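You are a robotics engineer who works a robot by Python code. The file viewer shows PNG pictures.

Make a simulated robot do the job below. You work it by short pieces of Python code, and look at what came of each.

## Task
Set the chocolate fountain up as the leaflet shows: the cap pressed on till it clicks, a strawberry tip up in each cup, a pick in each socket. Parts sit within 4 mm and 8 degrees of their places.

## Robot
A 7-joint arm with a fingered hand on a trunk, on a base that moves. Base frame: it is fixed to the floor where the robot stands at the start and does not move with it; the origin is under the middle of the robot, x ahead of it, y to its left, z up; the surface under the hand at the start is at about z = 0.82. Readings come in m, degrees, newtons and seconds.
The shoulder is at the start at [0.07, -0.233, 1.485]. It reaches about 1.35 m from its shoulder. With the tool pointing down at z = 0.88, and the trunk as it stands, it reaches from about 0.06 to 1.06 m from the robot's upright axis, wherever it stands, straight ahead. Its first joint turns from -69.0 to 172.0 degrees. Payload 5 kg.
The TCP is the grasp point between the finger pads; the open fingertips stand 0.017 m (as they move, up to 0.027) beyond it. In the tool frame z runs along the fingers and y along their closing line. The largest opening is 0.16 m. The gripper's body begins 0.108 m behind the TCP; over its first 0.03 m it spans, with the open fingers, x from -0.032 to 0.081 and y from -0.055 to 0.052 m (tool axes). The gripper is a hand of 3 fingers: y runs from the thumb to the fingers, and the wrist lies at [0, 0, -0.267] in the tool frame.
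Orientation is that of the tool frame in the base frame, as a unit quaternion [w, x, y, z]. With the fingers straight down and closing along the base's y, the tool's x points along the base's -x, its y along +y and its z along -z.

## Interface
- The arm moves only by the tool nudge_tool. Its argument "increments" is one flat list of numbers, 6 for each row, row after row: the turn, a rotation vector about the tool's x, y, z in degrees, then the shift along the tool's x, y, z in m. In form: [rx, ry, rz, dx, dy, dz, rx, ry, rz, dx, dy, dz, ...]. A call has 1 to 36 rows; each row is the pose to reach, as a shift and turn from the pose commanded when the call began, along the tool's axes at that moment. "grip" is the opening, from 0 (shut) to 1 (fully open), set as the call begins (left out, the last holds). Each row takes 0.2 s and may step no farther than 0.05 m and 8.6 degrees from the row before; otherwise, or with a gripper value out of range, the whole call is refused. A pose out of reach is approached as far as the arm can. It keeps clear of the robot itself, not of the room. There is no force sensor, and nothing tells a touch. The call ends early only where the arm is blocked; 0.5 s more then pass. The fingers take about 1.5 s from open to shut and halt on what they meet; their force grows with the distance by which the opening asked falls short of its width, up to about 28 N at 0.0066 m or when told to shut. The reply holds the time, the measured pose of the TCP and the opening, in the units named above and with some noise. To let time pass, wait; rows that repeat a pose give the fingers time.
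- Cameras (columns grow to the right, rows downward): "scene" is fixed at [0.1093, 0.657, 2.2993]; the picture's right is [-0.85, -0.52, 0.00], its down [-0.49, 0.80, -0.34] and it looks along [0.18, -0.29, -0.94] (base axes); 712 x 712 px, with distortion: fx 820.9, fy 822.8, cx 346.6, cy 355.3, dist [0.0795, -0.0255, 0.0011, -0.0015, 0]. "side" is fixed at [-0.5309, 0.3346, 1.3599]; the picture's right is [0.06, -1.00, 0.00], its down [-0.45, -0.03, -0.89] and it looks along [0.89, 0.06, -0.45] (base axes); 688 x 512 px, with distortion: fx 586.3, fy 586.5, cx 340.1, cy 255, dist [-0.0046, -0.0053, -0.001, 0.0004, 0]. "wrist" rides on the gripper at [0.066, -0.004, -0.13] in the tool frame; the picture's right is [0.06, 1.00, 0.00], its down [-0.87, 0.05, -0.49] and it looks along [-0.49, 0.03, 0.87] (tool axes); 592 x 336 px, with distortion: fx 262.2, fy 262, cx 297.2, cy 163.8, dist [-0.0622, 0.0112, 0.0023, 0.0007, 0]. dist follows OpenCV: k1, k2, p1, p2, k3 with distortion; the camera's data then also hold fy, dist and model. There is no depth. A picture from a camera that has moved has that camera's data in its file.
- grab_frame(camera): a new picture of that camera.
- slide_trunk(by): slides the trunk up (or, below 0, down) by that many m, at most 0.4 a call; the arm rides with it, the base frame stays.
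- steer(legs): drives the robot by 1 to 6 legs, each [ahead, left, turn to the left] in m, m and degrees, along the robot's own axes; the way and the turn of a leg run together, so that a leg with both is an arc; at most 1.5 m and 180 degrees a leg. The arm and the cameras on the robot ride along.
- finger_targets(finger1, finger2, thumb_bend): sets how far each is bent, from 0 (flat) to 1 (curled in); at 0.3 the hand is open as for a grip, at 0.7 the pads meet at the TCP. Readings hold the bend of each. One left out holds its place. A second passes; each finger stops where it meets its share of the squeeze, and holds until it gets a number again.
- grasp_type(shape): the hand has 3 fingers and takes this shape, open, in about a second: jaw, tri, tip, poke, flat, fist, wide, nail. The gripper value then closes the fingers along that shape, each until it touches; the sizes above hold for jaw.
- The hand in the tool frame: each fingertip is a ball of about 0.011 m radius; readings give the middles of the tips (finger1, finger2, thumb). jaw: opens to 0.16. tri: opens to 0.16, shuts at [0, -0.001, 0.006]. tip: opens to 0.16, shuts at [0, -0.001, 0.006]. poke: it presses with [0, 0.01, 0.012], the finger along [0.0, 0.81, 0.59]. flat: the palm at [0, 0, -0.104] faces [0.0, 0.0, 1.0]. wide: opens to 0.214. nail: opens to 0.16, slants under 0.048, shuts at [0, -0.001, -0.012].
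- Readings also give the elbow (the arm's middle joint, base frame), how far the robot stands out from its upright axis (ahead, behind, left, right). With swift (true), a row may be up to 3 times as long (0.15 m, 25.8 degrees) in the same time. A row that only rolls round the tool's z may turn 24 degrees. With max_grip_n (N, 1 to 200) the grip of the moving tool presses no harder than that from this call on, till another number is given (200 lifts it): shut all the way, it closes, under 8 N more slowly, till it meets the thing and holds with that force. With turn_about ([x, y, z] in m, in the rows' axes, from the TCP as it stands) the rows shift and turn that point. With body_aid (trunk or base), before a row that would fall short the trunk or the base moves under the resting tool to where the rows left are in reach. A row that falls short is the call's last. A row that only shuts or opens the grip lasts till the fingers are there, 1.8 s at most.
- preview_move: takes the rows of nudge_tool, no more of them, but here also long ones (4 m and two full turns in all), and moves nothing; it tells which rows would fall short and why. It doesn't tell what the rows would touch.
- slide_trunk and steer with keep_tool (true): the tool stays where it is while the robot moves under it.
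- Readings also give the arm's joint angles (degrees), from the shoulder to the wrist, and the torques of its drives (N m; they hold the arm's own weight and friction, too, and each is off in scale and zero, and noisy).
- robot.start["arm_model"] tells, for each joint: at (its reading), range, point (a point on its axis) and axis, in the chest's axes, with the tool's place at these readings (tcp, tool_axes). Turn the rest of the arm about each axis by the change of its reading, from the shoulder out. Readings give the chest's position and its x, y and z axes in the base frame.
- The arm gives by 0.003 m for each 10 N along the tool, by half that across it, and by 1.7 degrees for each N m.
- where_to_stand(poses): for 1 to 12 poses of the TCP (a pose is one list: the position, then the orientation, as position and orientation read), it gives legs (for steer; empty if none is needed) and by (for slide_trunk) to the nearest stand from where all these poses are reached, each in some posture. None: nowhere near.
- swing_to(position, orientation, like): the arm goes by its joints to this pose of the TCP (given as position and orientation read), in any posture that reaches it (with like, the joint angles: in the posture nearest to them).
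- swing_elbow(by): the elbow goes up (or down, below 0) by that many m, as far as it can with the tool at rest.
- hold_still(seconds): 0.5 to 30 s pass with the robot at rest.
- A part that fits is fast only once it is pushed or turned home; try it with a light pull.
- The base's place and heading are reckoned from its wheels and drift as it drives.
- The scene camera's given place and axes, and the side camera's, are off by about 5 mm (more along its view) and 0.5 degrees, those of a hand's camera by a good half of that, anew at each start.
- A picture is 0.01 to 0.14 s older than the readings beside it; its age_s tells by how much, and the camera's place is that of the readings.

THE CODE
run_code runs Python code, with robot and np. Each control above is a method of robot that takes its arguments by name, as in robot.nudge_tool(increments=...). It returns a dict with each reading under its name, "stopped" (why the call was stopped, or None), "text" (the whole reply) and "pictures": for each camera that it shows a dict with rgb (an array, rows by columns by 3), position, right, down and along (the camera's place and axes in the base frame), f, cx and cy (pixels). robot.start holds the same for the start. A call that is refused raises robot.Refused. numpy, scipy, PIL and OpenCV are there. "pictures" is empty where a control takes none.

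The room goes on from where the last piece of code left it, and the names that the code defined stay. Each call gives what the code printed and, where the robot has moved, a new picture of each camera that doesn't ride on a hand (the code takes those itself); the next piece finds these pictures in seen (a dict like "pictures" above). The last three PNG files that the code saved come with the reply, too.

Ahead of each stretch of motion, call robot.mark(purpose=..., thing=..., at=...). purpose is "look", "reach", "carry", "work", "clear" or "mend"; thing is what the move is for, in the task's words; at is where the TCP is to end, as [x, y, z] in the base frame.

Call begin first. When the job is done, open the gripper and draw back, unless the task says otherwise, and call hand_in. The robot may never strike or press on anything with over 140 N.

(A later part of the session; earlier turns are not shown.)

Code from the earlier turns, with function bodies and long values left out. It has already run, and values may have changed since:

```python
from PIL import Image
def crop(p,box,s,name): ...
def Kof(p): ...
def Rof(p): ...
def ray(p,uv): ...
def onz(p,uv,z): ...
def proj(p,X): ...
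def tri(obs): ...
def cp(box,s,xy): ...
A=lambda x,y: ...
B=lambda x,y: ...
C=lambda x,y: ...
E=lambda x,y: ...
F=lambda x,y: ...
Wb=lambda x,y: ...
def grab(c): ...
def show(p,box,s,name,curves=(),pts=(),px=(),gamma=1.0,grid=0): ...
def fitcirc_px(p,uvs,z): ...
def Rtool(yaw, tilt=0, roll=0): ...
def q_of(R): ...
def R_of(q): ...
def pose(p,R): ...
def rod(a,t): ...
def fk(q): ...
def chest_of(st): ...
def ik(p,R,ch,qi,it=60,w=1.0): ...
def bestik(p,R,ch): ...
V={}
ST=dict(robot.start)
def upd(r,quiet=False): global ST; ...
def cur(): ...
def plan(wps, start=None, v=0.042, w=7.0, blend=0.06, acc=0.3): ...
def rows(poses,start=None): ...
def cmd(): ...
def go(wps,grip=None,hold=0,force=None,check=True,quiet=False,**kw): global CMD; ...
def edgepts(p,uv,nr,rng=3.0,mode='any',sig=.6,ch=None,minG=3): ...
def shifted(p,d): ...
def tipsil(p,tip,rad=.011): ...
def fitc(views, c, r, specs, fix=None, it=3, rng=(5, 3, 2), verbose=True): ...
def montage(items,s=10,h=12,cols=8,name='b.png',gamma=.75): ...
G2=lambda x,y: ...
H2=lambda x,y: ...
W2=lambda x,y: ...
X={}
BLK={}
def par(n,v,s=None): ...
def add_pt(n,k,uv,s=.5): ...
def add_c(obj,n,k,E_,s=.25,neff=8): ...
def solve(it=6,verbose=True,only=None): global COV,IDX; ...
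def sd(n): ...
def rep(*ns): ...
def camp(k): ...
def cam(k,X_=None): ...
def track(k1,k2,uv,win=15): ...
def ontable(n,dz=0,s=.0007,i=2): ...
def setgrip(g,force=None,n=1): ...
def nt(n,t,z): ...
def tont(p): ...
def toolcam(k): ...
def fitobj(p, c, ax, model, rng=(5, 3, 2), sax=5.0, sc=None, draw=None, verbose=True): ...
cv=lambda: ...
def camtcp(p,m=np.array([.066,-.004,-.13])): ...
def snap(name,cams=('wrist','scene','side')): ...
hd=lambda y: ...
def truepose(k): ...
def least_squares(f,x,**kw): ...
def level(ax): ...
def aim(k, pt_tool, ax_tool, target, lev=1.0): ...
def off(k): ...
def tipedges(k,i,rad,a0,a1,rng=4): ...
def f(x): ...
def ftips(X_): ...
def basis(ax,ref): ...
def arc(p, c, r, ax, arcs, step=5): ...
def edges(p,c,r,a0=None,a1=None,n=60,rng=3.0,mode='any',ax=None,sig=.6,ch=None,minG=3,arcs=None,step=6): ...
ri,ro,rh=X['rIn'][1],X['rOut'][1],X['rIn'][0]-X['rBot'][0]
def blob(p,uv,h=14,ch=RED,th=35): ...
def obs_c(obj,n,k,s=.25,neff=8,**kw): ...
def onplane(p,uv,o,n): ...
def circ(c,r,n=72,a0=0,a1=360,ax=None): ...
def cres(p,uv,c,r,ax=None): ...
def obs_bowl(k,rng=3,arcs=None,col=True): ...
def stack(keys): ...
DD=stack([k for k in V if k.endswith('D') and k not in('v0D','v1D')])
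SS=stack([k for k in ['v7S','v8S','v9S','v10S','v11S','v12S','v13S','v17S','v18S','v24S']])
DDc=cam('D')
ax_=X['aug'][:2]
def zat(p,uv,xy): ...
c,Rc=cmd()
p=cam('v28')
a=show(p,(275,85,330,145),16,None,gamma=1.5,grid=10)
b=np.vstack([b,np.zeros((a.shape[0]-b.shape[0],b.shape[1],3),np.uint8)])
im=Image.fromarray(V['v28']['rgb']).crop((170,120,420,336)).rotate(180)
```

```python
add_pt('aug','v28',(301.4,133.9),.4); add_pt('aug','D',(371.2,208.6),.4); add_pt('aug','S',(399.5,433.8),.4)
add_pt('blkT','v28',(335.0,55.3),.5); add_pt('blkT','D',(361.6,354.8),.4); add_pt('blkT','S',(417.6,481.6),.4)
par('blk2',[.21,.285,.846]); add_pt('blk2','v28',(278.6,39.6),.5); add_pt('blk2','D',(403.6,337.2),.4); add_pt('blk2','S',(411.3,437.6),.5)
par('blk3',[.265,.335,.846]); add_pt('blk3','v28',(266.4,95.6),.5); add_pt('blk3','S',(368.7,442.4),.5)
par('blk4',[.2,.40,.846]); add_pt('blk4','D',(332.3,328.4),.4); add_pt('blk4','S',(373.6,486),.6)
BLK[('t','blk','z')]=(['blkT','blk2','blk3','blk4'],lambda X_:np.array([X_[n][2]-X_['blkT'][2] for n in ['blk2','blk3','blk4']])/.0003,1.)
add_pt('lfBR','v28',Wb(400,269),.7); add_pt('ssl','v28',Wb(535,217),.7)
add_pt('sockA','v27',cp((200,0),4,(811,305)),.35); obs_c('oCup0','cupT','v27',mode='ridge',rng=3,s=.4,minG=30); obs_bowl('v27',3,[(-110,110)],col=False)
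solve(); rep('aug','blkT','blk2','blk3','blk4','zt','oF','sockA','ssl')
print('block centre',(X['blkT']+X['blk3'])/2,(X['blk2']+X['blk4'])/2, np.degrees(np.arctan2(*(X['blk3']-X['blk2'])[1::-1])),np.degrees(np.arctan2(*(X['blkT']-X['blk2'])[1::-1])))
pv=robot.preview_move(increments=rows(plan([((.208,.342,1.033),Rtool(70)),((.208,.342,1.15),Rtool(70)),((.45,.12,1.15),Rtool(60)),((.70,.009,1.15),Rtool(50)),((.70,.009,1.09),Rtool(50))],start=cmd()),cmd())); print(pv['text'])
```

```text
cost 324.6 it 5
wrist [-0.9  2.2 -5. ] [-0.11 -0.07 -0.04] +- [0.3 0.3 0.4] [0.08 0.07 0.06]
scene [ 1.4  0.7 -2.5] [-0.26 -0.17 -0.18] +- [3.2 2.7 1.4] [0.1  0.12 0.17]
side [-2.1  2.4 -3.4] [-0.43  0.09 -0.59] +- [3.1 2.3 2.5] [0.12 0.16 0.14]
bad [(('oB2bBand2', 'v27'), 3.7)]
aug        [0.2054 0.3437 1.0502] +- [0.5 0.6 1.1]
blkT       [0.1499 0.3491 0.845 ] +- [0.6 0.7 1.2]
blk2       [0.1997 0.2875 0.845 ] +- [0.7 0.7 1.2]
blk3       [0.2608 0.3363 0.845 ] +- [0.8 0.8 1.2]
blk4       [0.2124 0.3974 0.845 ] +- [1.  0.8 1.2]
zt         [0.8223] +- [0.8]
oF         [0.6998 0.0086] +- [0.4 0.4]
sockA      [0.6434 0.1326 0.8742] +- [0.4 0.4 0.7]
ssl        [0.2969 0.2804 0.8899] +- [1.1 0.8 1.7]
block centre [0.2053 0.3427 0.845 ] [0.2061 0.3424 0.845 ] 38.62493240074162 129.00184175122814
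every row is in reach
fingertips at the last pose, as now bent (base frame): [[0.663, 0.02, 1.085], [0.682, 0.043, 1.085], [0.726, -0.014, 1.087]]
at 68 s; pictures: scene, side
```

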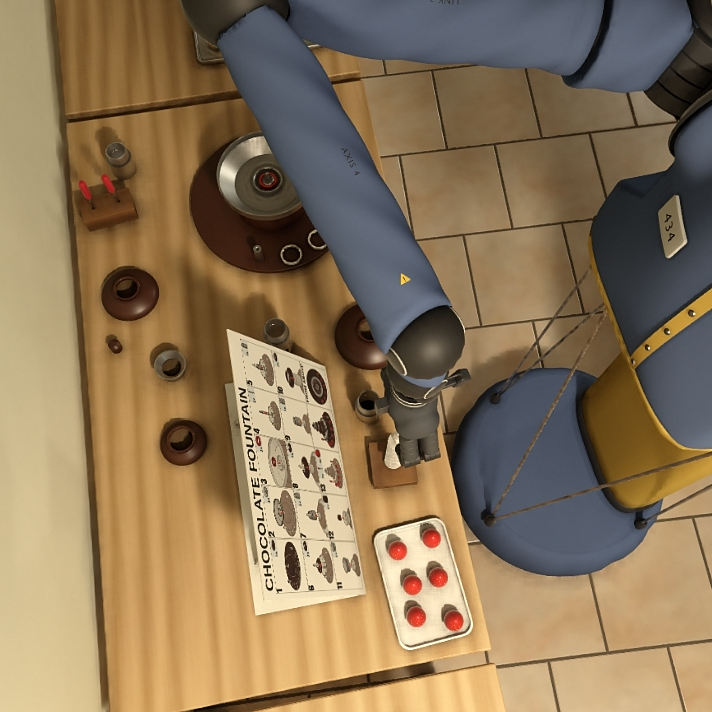

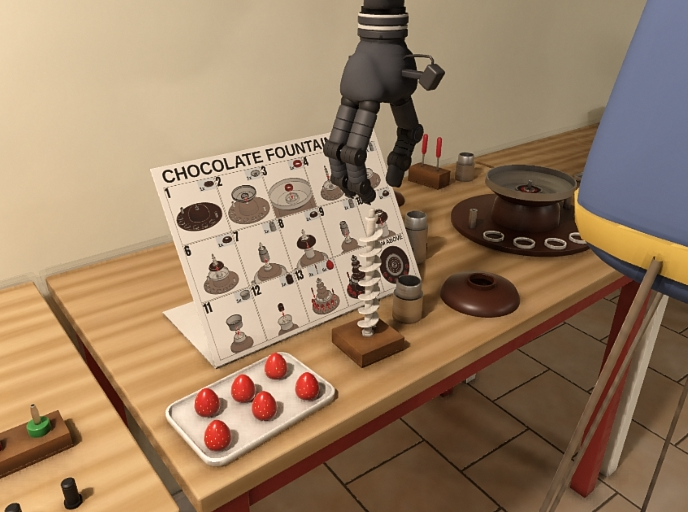

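```python
BLK.pop(('c','oB2bBand2','v27'))
def aimR(k,pt_tool,target,Rw):
    # commanded pose so that the true hand has orientation Rw and the tool point lies at target
    tp,R=truepose(k); cp_,cR=V[k]['cmd']; dR=cR*R.inv()
    return np.array(target)-Rw.apply(pt_tool)-(tp-cp_),dR*Rw
P,Rn=aimR('v28',[0,.004,.0055],np.r_[X['aug'][:2],1.0268],Rtool(70)); print(P)
robot.mark(purpose='reach',thing='auger',at=P.tolist())
go([(P+[0,0,.03],Rn,None,.01),(P,Rn,.012)])
snap('v29')
p=cam('v29'); A_=np.r_[X['aug'][:2],0]
a=show(p,(220,70,380,220),6,None,gamma=1,curves=[circ(A_+[0,0,1.0502],.0035,20),circ(A_+[0,0,1.0385],.009,30)]); b=show(cam('v29D'),(330,175,410,250),12,None,gamma=1)
Image.fromarray(np.hstack([a,b])).save('a.png')
```

```text
[0.2107 0.3426 1.0324]
t 69.9 pos [0.209, 0.3425, 1.0322] q [-0.002, -0.574, 0.819, 0.0] w 0.0491 stopped None 
   joints [98.8, 14.2, -113.2, 126.8, -68.0, -5.4, 85.4] chest z 1.4868 tips [[0.0152, 0.0336, 0.006], [-0.0149, 0.0339, 0.0053], [0.0004, -0.0361, 0.0048]]
   rows 8 err mm [-1.7 -0.1 -0.2] deg [-0.07  0.07  0.04]
at 70 s; pictures: scene, side, a.png
```

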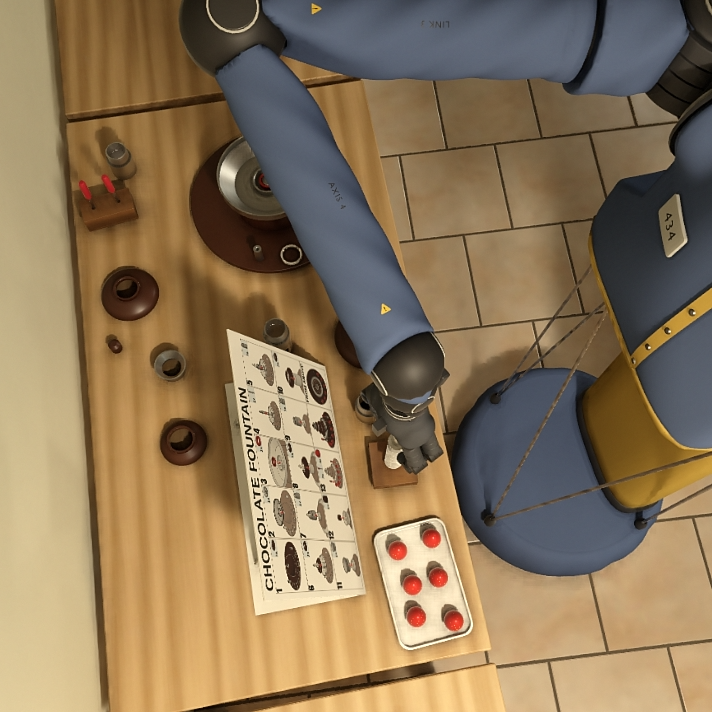

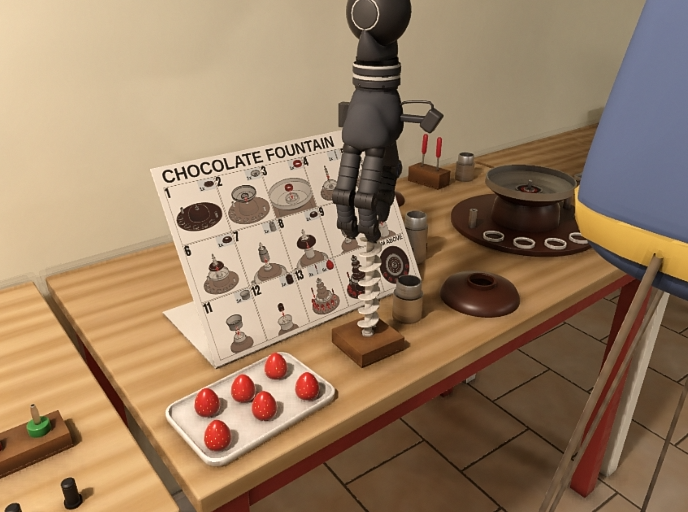

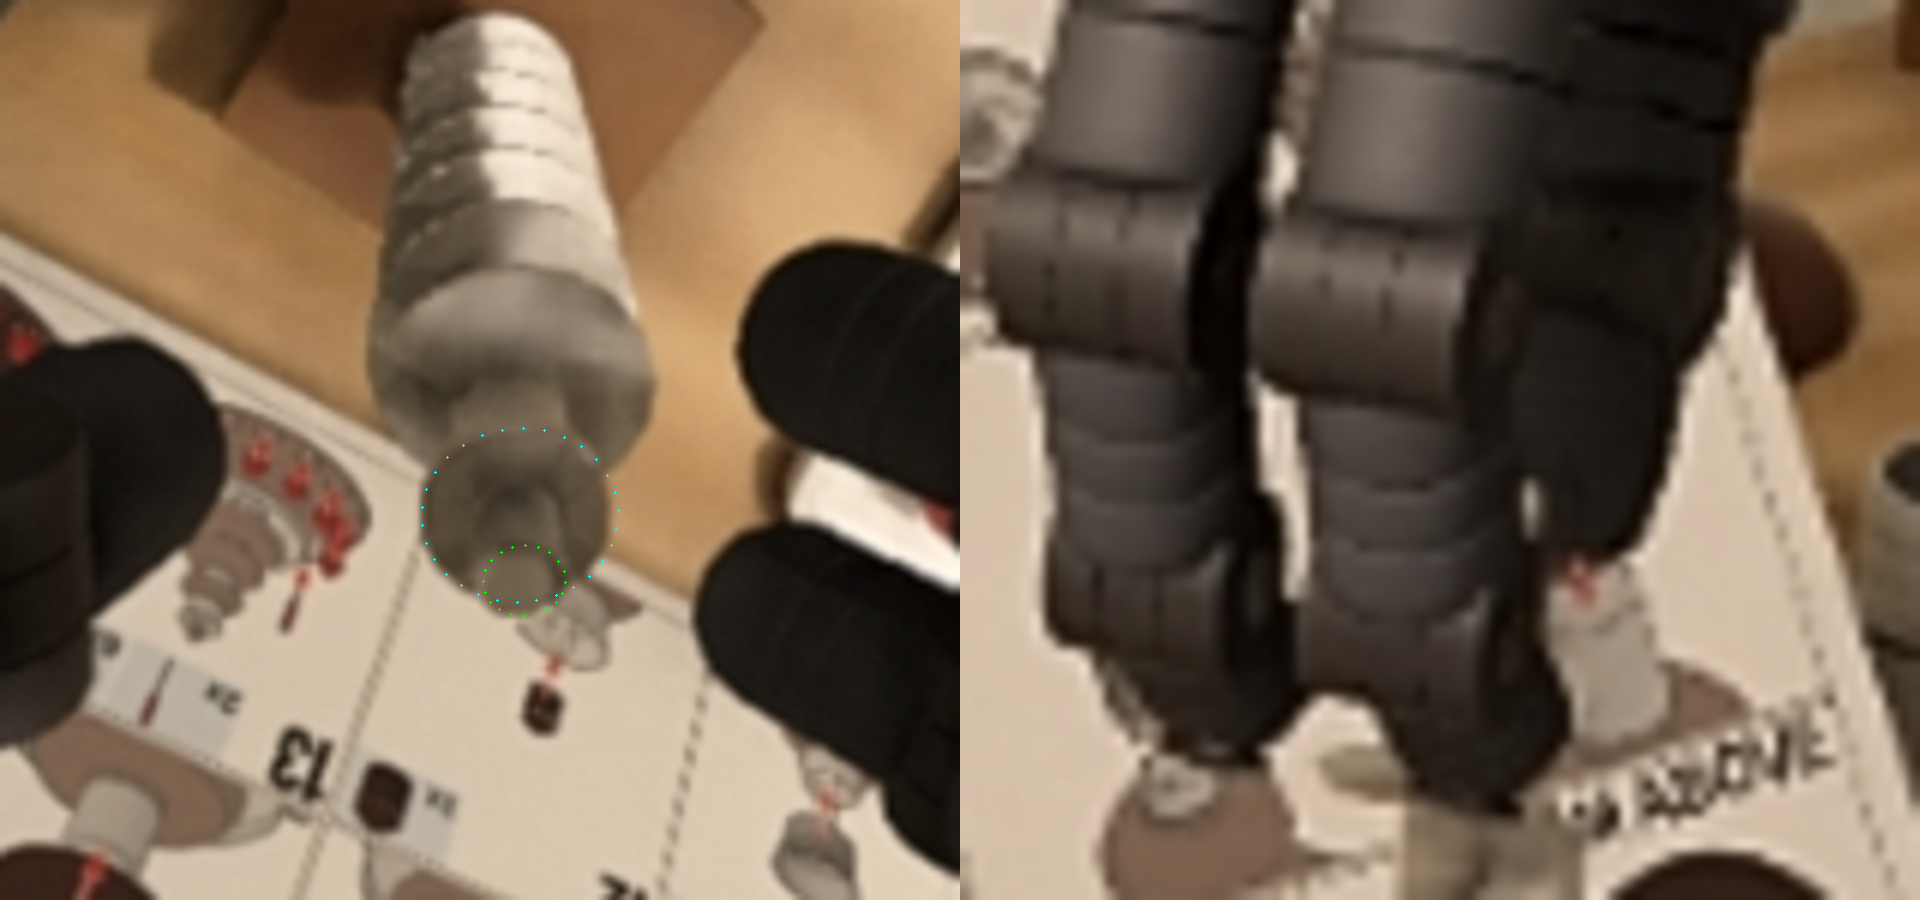

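```python
add_pt('aug','v29',cp((220,70),6,(520,579)),.4)
setgrip(0,force=6); snap('v30')
p=cam('v30')
a=show(p,(220,70,380,220),6,None,gamma=.7,curves=[circ(A_+[0,0,1.0502],.0035,20),circ(A_+[0,0,1.0385],.009,30)]); b=show(cam('v30D'),(330,190,410,340),6,None,gamma=.7)
Image.fromarray(np.hstack([a,b])).save('a.png'); print(ST['bend'])
```

```text
t 72.0 pos [0.2091, 0.3424, 1.0325] q [-0.002, -0.574, 0.819, 0.0] w 0.015 stopped None 
   joints [98.8, 14.2, -113.2, 126.8, -68.0, -5.4, 85.3] chest z 1.4867 tips [[0.0149, 0.0165, 0.0057], [-0.0156, 0.0164, 0.0064], [-0.0001, -0.0179, 0.0036]]
[0.67, 0.67, 0.66]
at 72 s; pictures: scene, side, a.png
```

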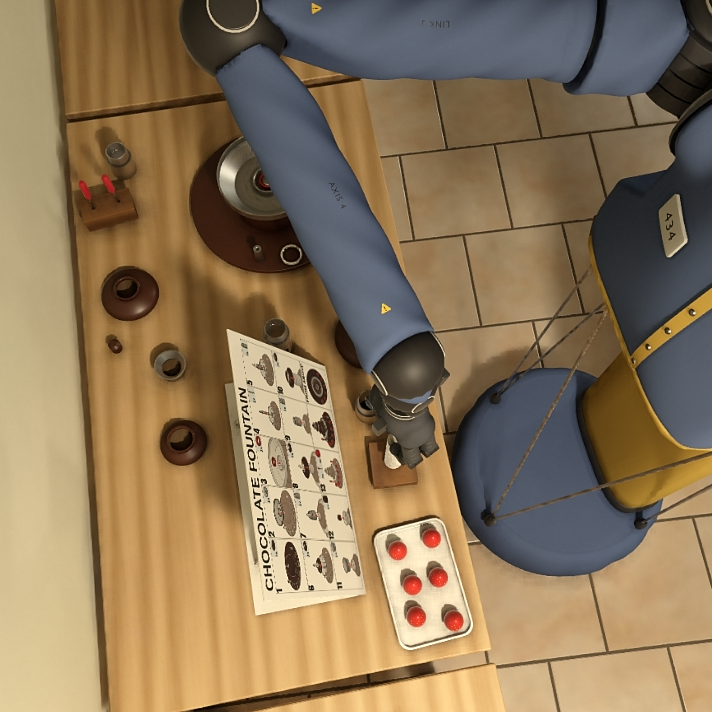

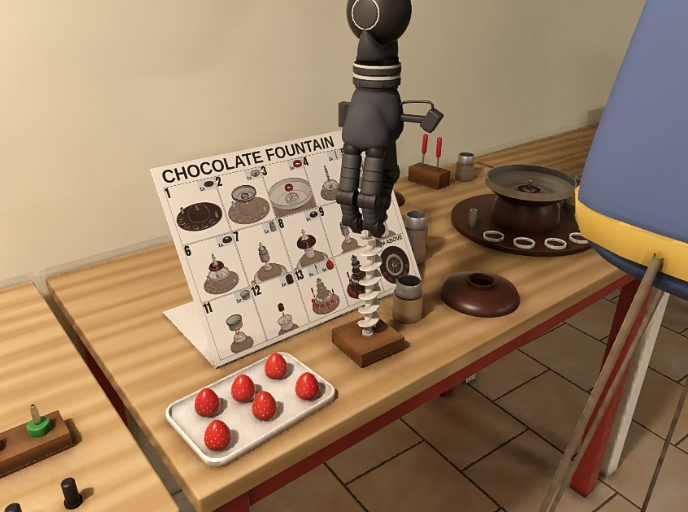

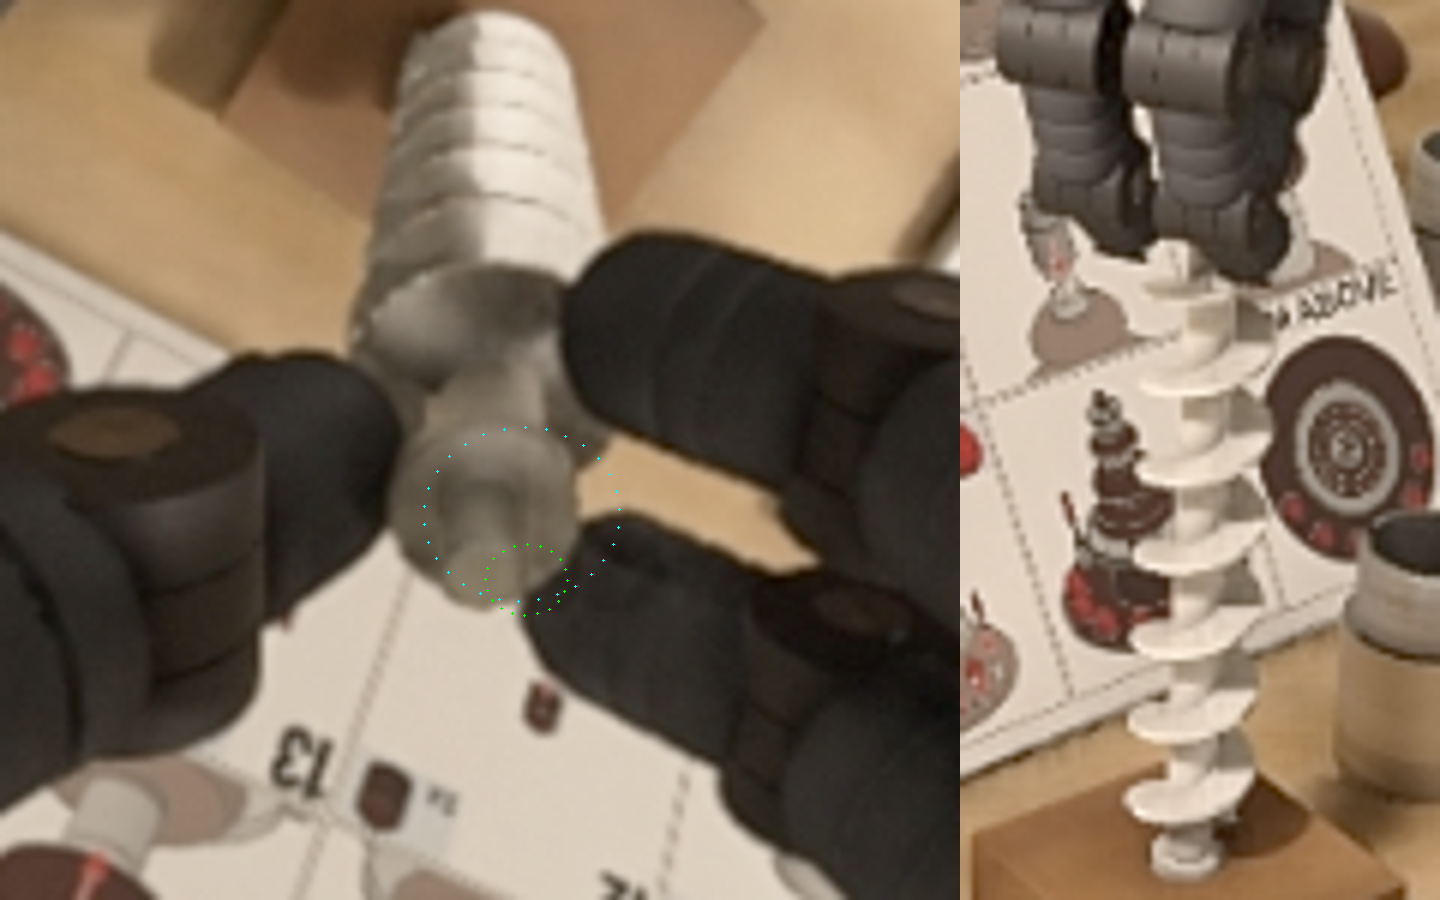

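```python
upd(robot.hold_still(seconds=1.0)); snap('v31')
p=cam('v31')
a=show(p,(220,70,380,220),6,None,gamma=.7,curves=[circ(A_+[0,0,1.0502],.0035,20),circ(A_+[0,0,1.0385],.009,30)]); b=show(cam('v31D'),(330,190,410,340),6,None,gamma=.7)
Image.fromarray(np.hstack([a,b])).save('a.png'); print(ST['bend'])
```

```text
t 73.0 pos [0.209, 0.3424, 1.0326] q [-0.002, -0.574, 0.819, 0.0] w 0.0147 stopped None 
   joints [98.8, 14.2, -113.2, 126.8, -68.0, -5.4, 85.3] chest z 1.4868 tips [[0.0149, 0.0165, 0.0057], [-0.0156, 0.0164, 0.0064], [-0.0001, -0.0179, 0.0036]]
[0.67, 0.67, 0.66]
at 73 s; pictures: scene, side, a.png
```

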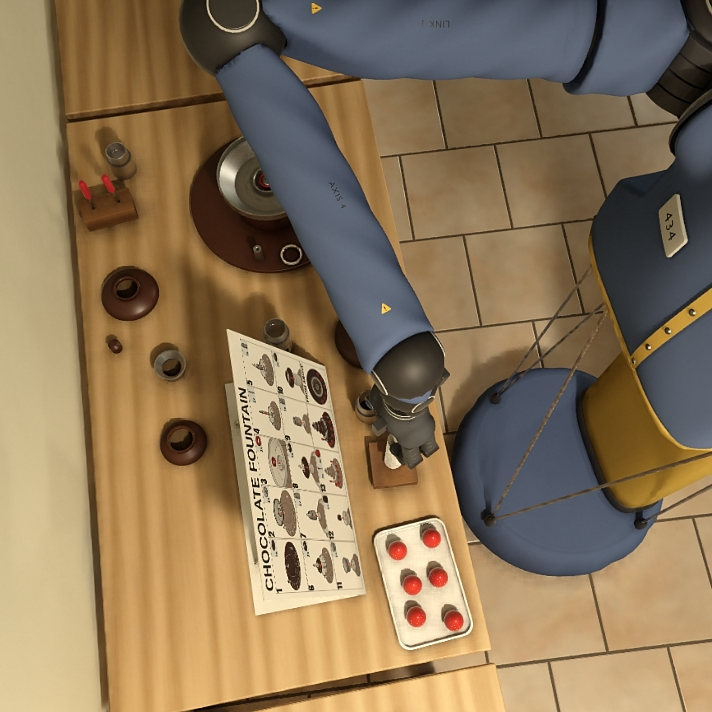

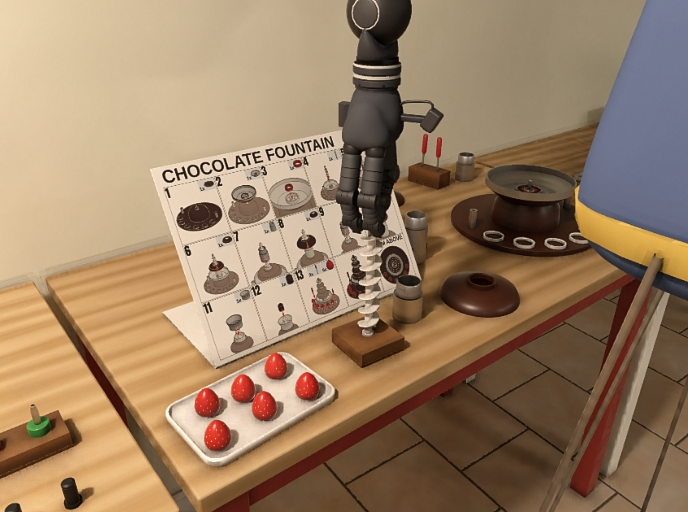

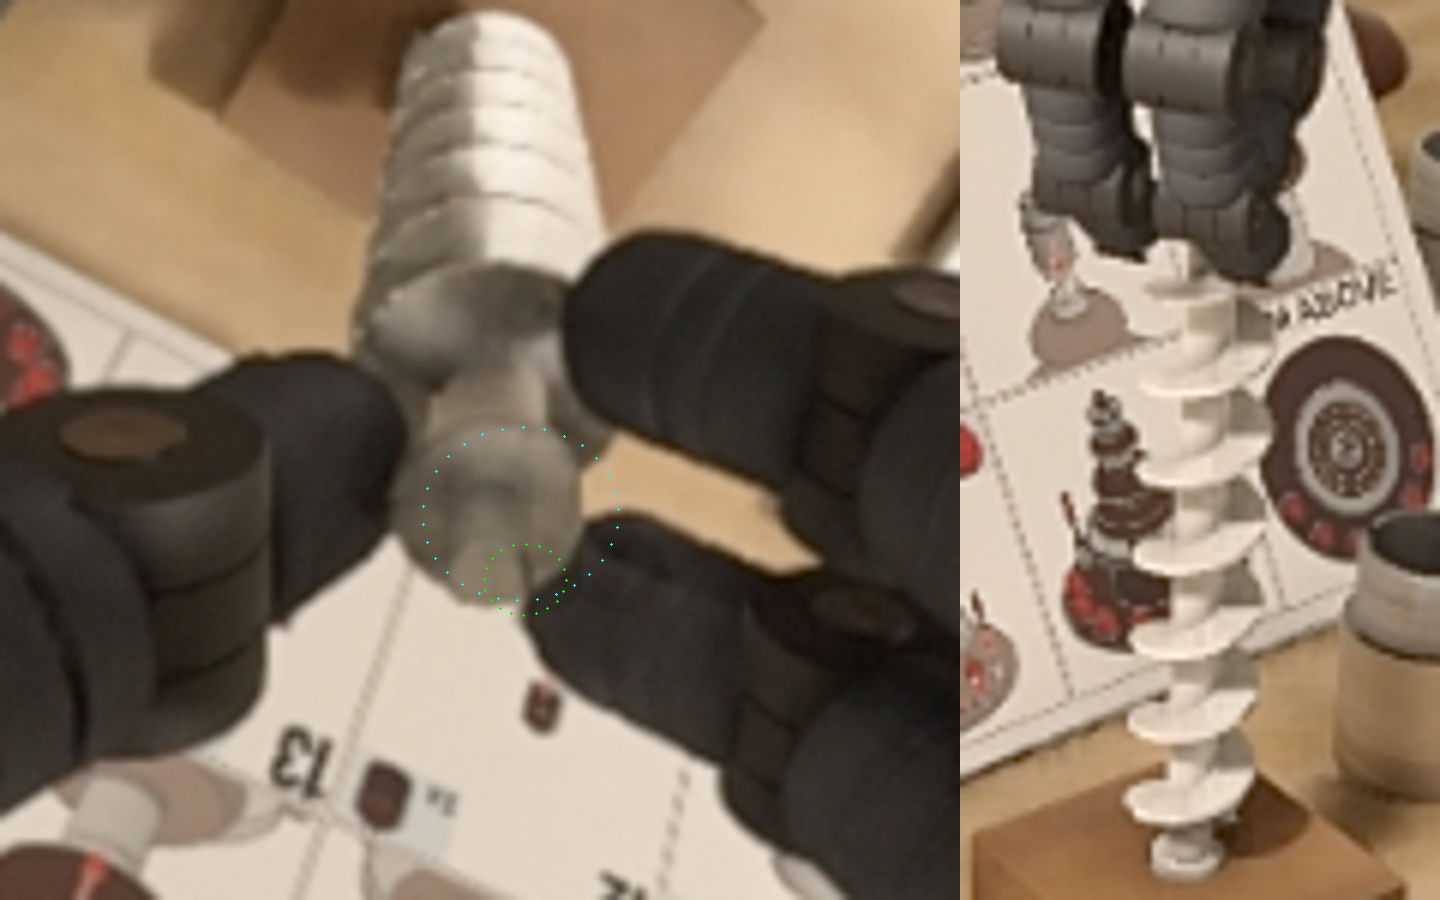

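```python
robot.mark(purpose='carry',thing='auger',at=[0.70,0.009,1.09])
c,Rc=cmd()
go([(c+[0,0,.003],Rc,.001)],hold=4); snap('v32')
p=cam('v32')
a=show(p,(220,70,380,220),6,None,gamma=.7,curves=[circ(A_+[0,0,1.0502],.0035,20),circ(A_+[0,0,1.0385],.009,30)]); b=show(cam('v32D'),(330,190,410,340),6,None,gamma=.7)
Image.fromarray(np.hstack([a,b])).save('a.png'); print(ST['bend'])
```

```text
t 74.5 pos [0.2083, 0.3424, 1.0365] q [-0.003, -0.574, 0.819, 0.001] w 0.0132 stopped None 
   joints [98.9, 14.4, -113.0, 127.0, -68.0, -5.3, 85.4] chest z 1.4868 tips [[0.0145, 0.0158, 0.005], [-0.0141, 0.015, 0.0055], [0.0005, -0.0162, 0.0043]]
   rows 7 err mm [-2.4 -0.2  1.1] deg [-0.04  0.23  0.04]
[0.67, 0.68, 0.67]
at 75 s; pictures: scene, side, a.png
```

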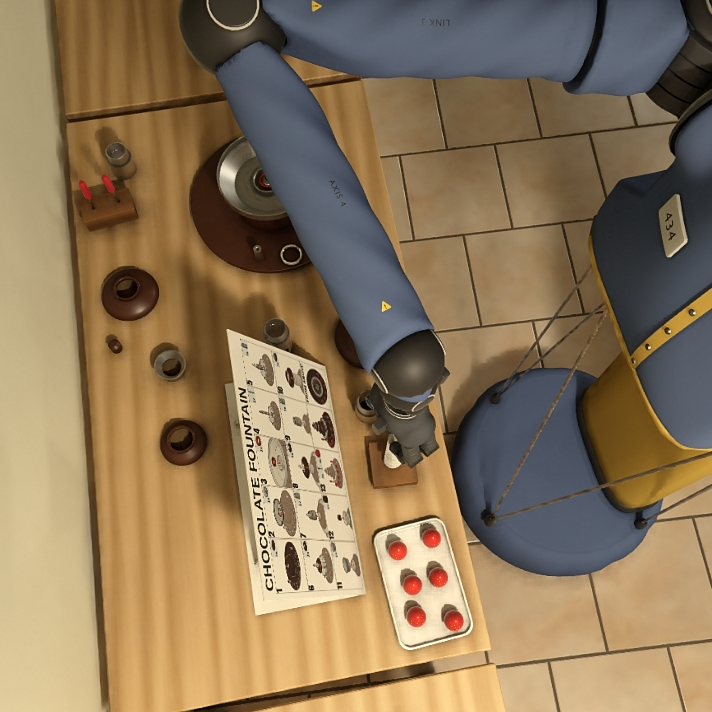

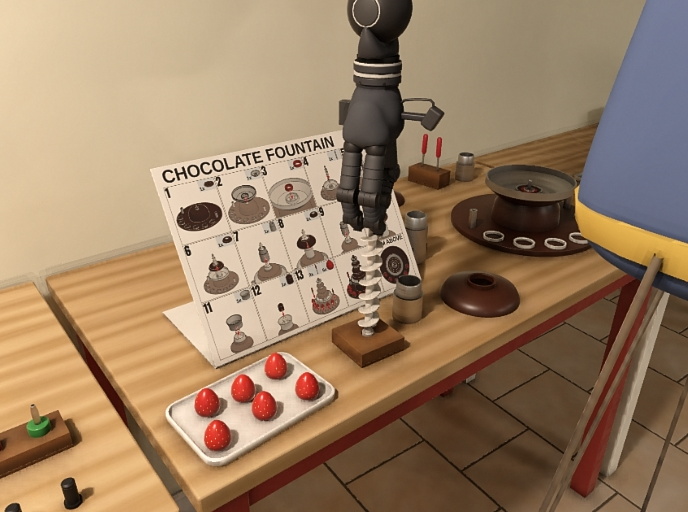

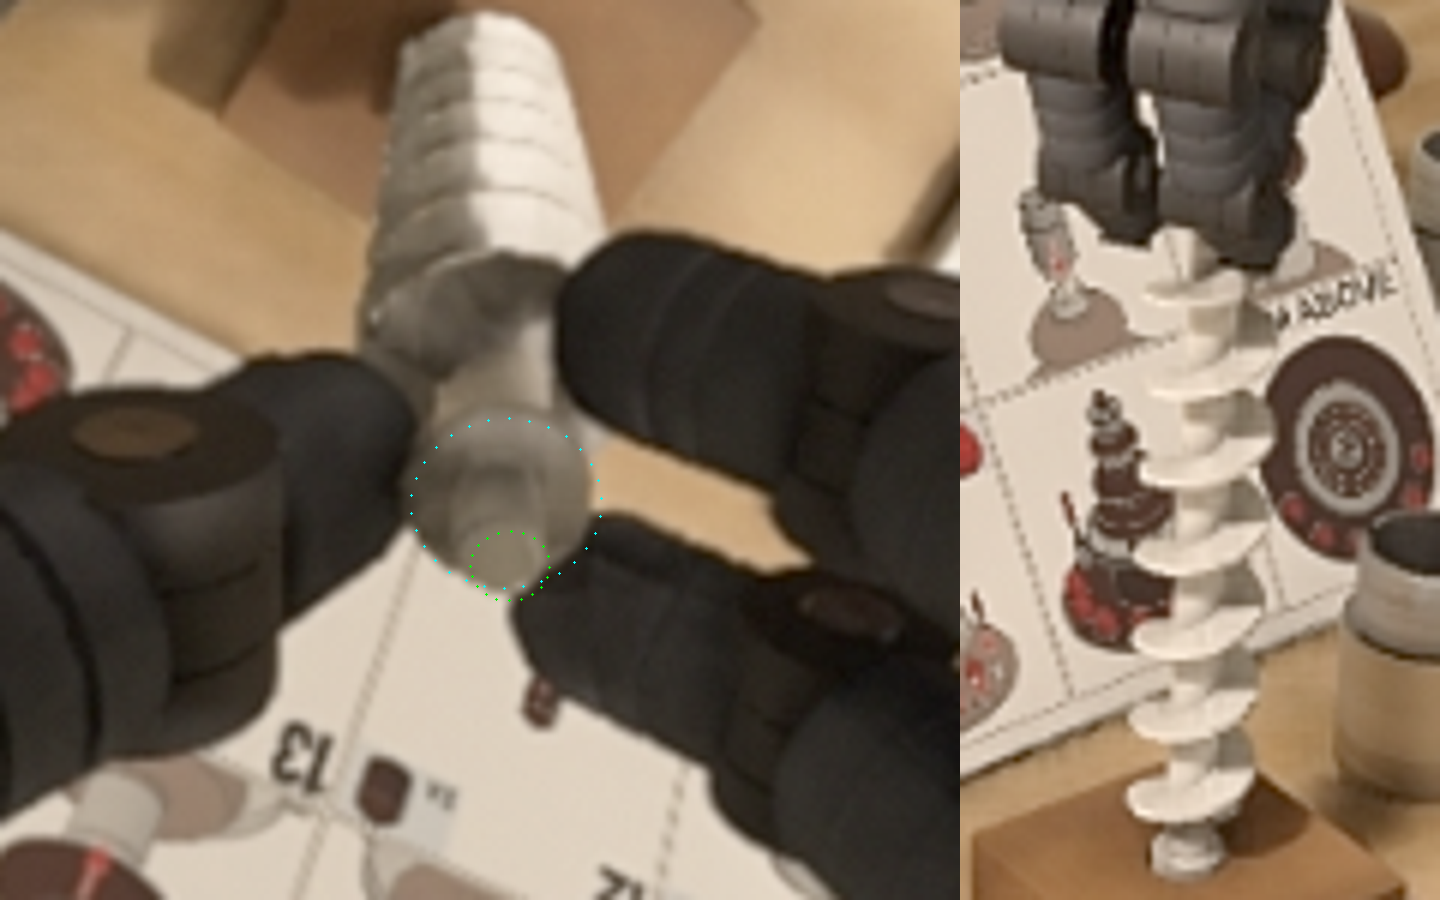

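```python
setgrip(0,force=10); snap('v33')
p=cam('v33')
a=show(p,(220,70,380,220),6,None,gamma=.7,curves=[circ(A_+[0,0,1.0502],.0035,20),circ(A_+[0,0,1.0385],.009,30)]); b=show(cam('v33D'),(330,190,410,340),6,None,gamma=.7)
Image.fromarray(np.hstack([a,b])).save('a.png'); print(ST['bend'])
```

```text
t 75.2 pos [0.2082, 0.3424, 1.0367] q [-0.002, -0.573, 0.819, 0.003] w 0.0119 stopped None 
   joints [98.9, 14.4, -113.0, 127.0, -68.0, -5.2, 85.3] chest z 1.4868 tips [[0.0145, 0.0158, 0.005], [-0.0152, 0.014, 0.005], [0.0, -0.0147, 0.0044]]
[0.68, 0.69, 0.68]
at 75 s; pictures: scene, side, a.png
```

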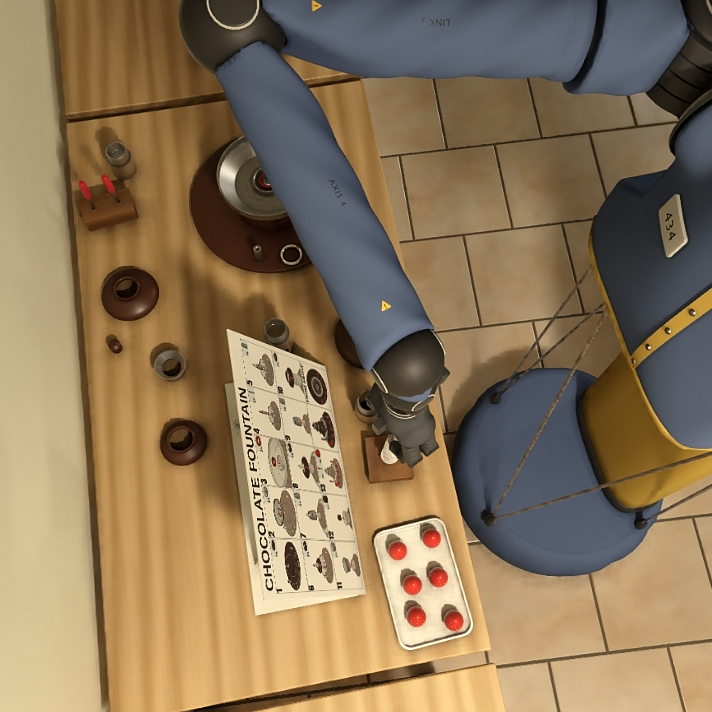

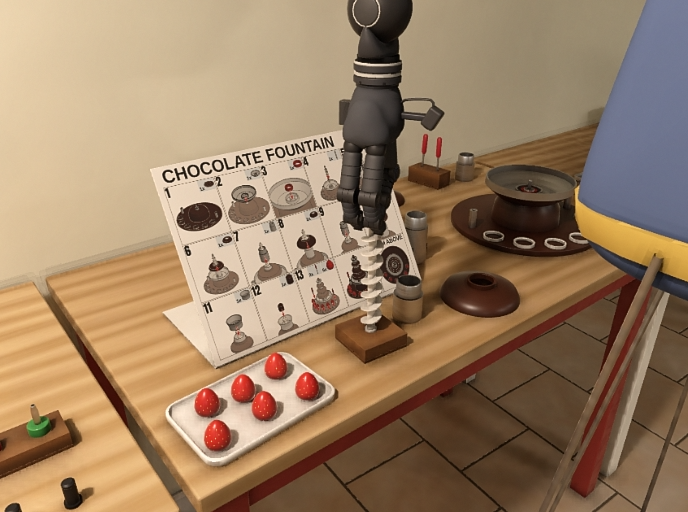

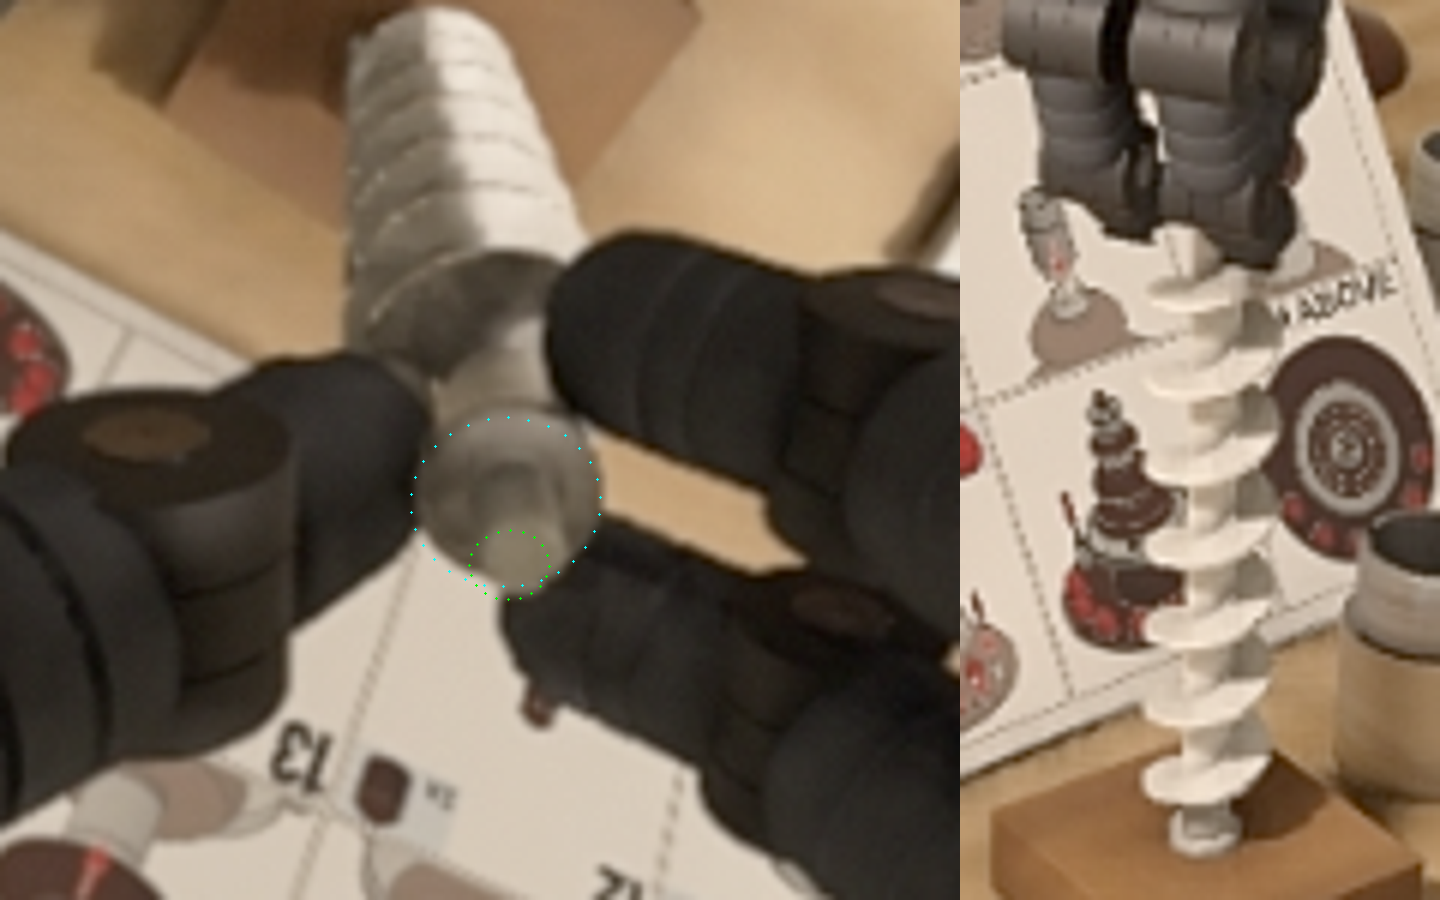

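```python
robot.mark(purpose='mend',thing='auger',at=[0.212,0.338,1.01])
setgrip(.34); snap('v34')
p=cam('v34')
a=show(p,(220,50,380,200),6,None,gamma=.7,grid=10); b=show(cam('v34D'),(325,220,425,370),6,None,gamma=.7,grid=10); c=show(cam('v34S'),(355,420,430,495),12,None,gamma=.7,grid=10)
Image.fromarray(np.hstack([a,b])).save('a.png'); Image.fromarray(c).save('b.png')
```

```text
t 76.1 pos [0.2085, 0.3427, 1.0366] q [-0.002, -0.574, 0.819, -0.001] w 0.0538 stopped None 
   joints [99.0, 14.3, -113.0, 126.9, -68.1, -5.2, 85.4] chest z 1.4868 tips [[0.0144, 0.0372, 0.0073], [-0.0149, 0.0373, 0.0067], [-0.0006, -0.0385, 0.0049]]
at 76 s; pictures: scene, side, a.png, b.png
```

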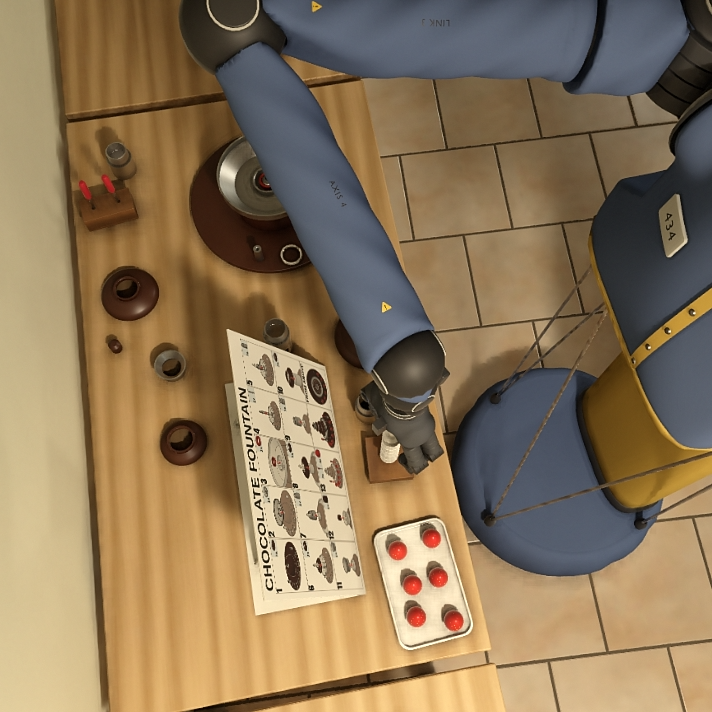

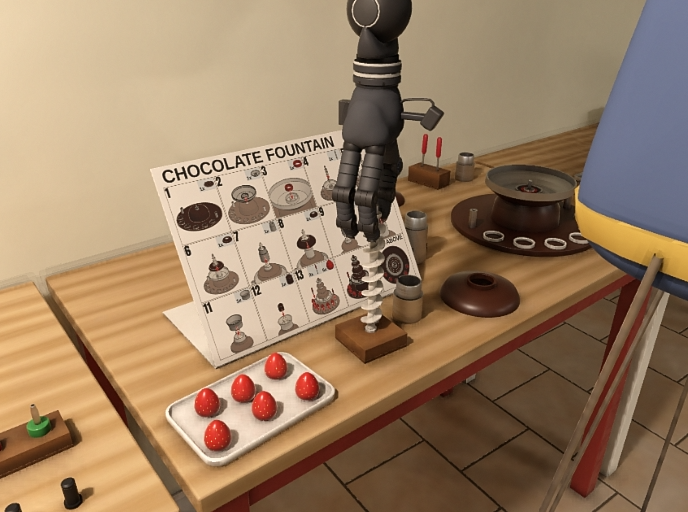

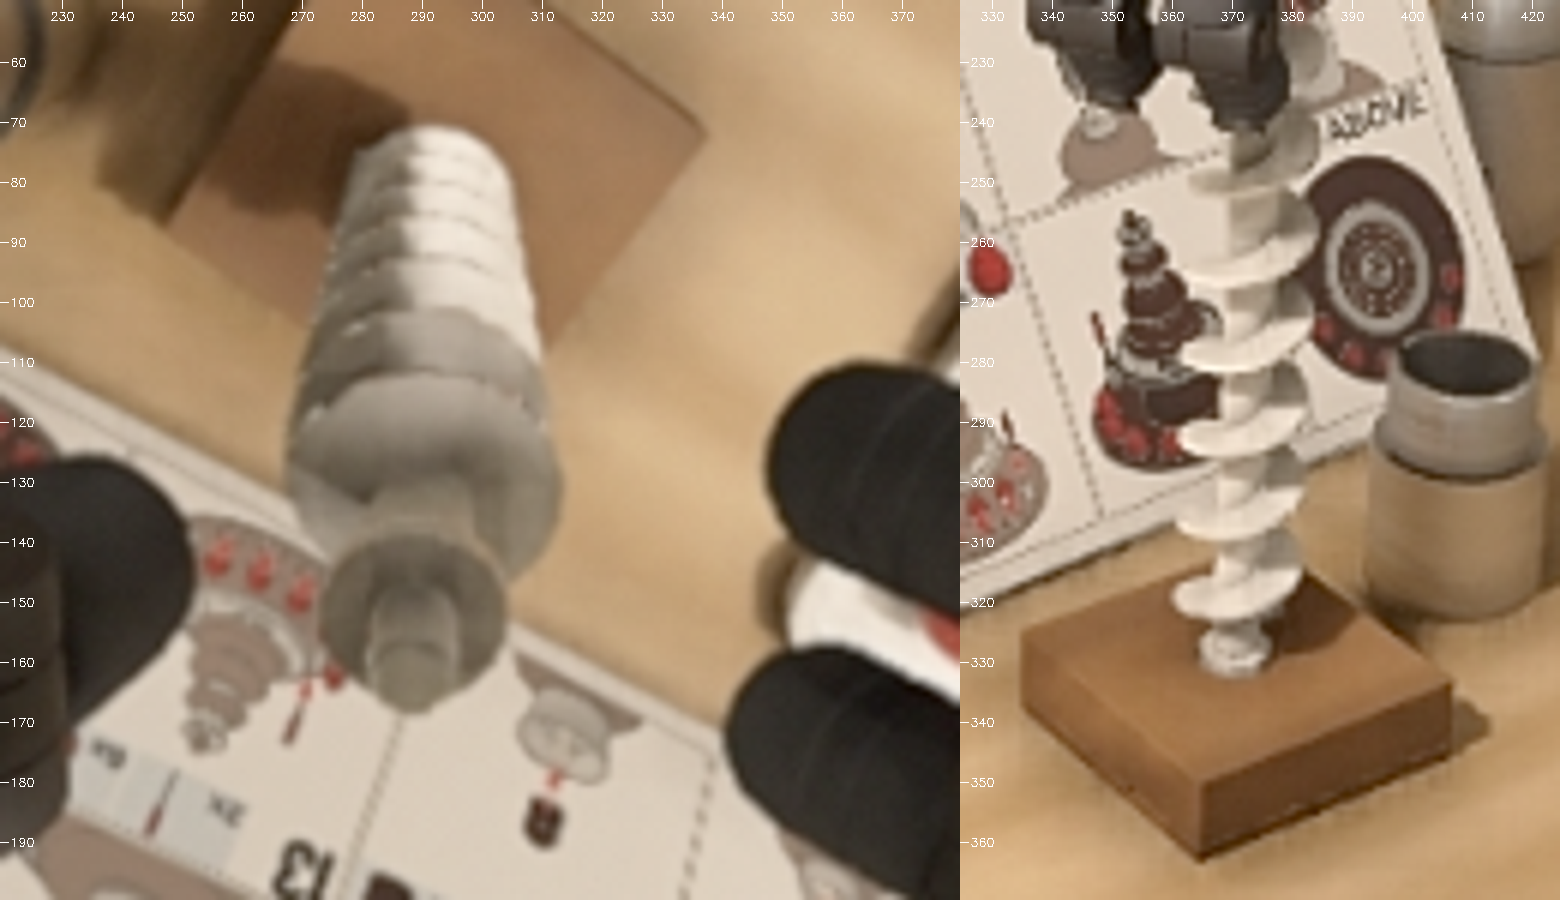

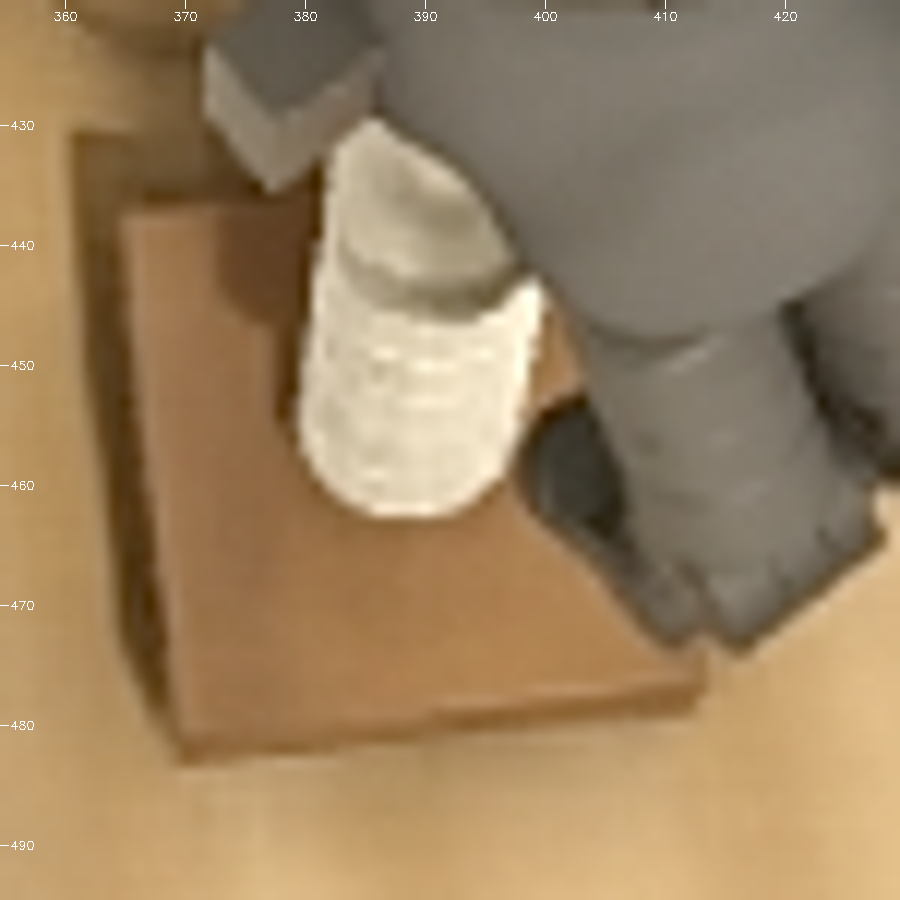

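```python
p=cam('v34'); a2=onz(p,np.array([288.6,162.2]),X['aug'][2]); print(a2)
b1=tri([(p,np.array([337.6,71.6])),(cam('v34D'),np.array([364.8,350.2])),(cam('v34S'),np.array([413.4,476.2]))]); b3=tri([(p,np.array([247,86.6])),(cam('v34S'),np.array([364.8,436.8]))]); print(b1,b3,(b1[0]+b3[0])/2)
P,Rn=aimR('v34',[0,.003,.0055],np.r_[a2[:2],1.000],Rtool(70)); print(P,cmd()[0])
go([(P+[0,0,.022],Rn,.01,.005),(P,Rn,.012)])
setgrip(0,force=4); snap('v35')
p=cam('v35'); A_=np.r_[a2[:2],0]
a=show(p,(220,70,380,220),6,None,gamma=.7,curves=[circ(A_+[0,0,1.0502],.0035,20),circ(A_+[0,0,1.0385],.009,30)]); b=show(cam('v35D'),(330,190,410,340),6,None,gamma=.7)
Image.fromarray(np.hstack([a,b])).save('a.png'); print(ST['bend'])
```

```text
[0.2139 0.3404 1.0502]
(array([0.1606, 0.345 , 0.8455]), [0.0004, 0.0002, 0.0005]) (array([0.2718, 0.331 , 0.8449]), [0.0008, 0.0008]) [0.2162 0.338  0.8452]
[0.2185 0.3391 1.005 ] [0.2107 0.3426 1.0354]
t 77.5 pos [0.2162, 0.3386, 1.0055] q [-0.002, -0.574, 0.819, -0.001] w 0.0541 stopped None 
   joints [96.9, 14.6, -115.4, 125.7, -66.8, -7.9, 83.5] chest z 1.4884 tips [[0.0144, 0.0372, 0.0073], [-0.015, 0.0374, 0.0059], [-0.0006, -0.0385, 0.0049]]
   rows 4 err mm [-2.3 -0.5  0.5] deg [-0.27  0.14  0.08]
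t 79.3 pos [0.2164, 0.3391, 1.0053] q [-0.002, -0.574, 0.819, -0.001] w 0.024 stopped None 
   joints [96.9, 14.6, -115.4, 125.6, -66.7, -7.9, 83.4] chest z 1.4884 tips [[0.0151, 0.0226, 0.0073], [-0.0158, 0.0232, 0.0054], [0.0006, -0.0249, 0.0053]]
[0.64, 0.64, 0.64]
at 79 s; pictures: scene, side, a.png
```

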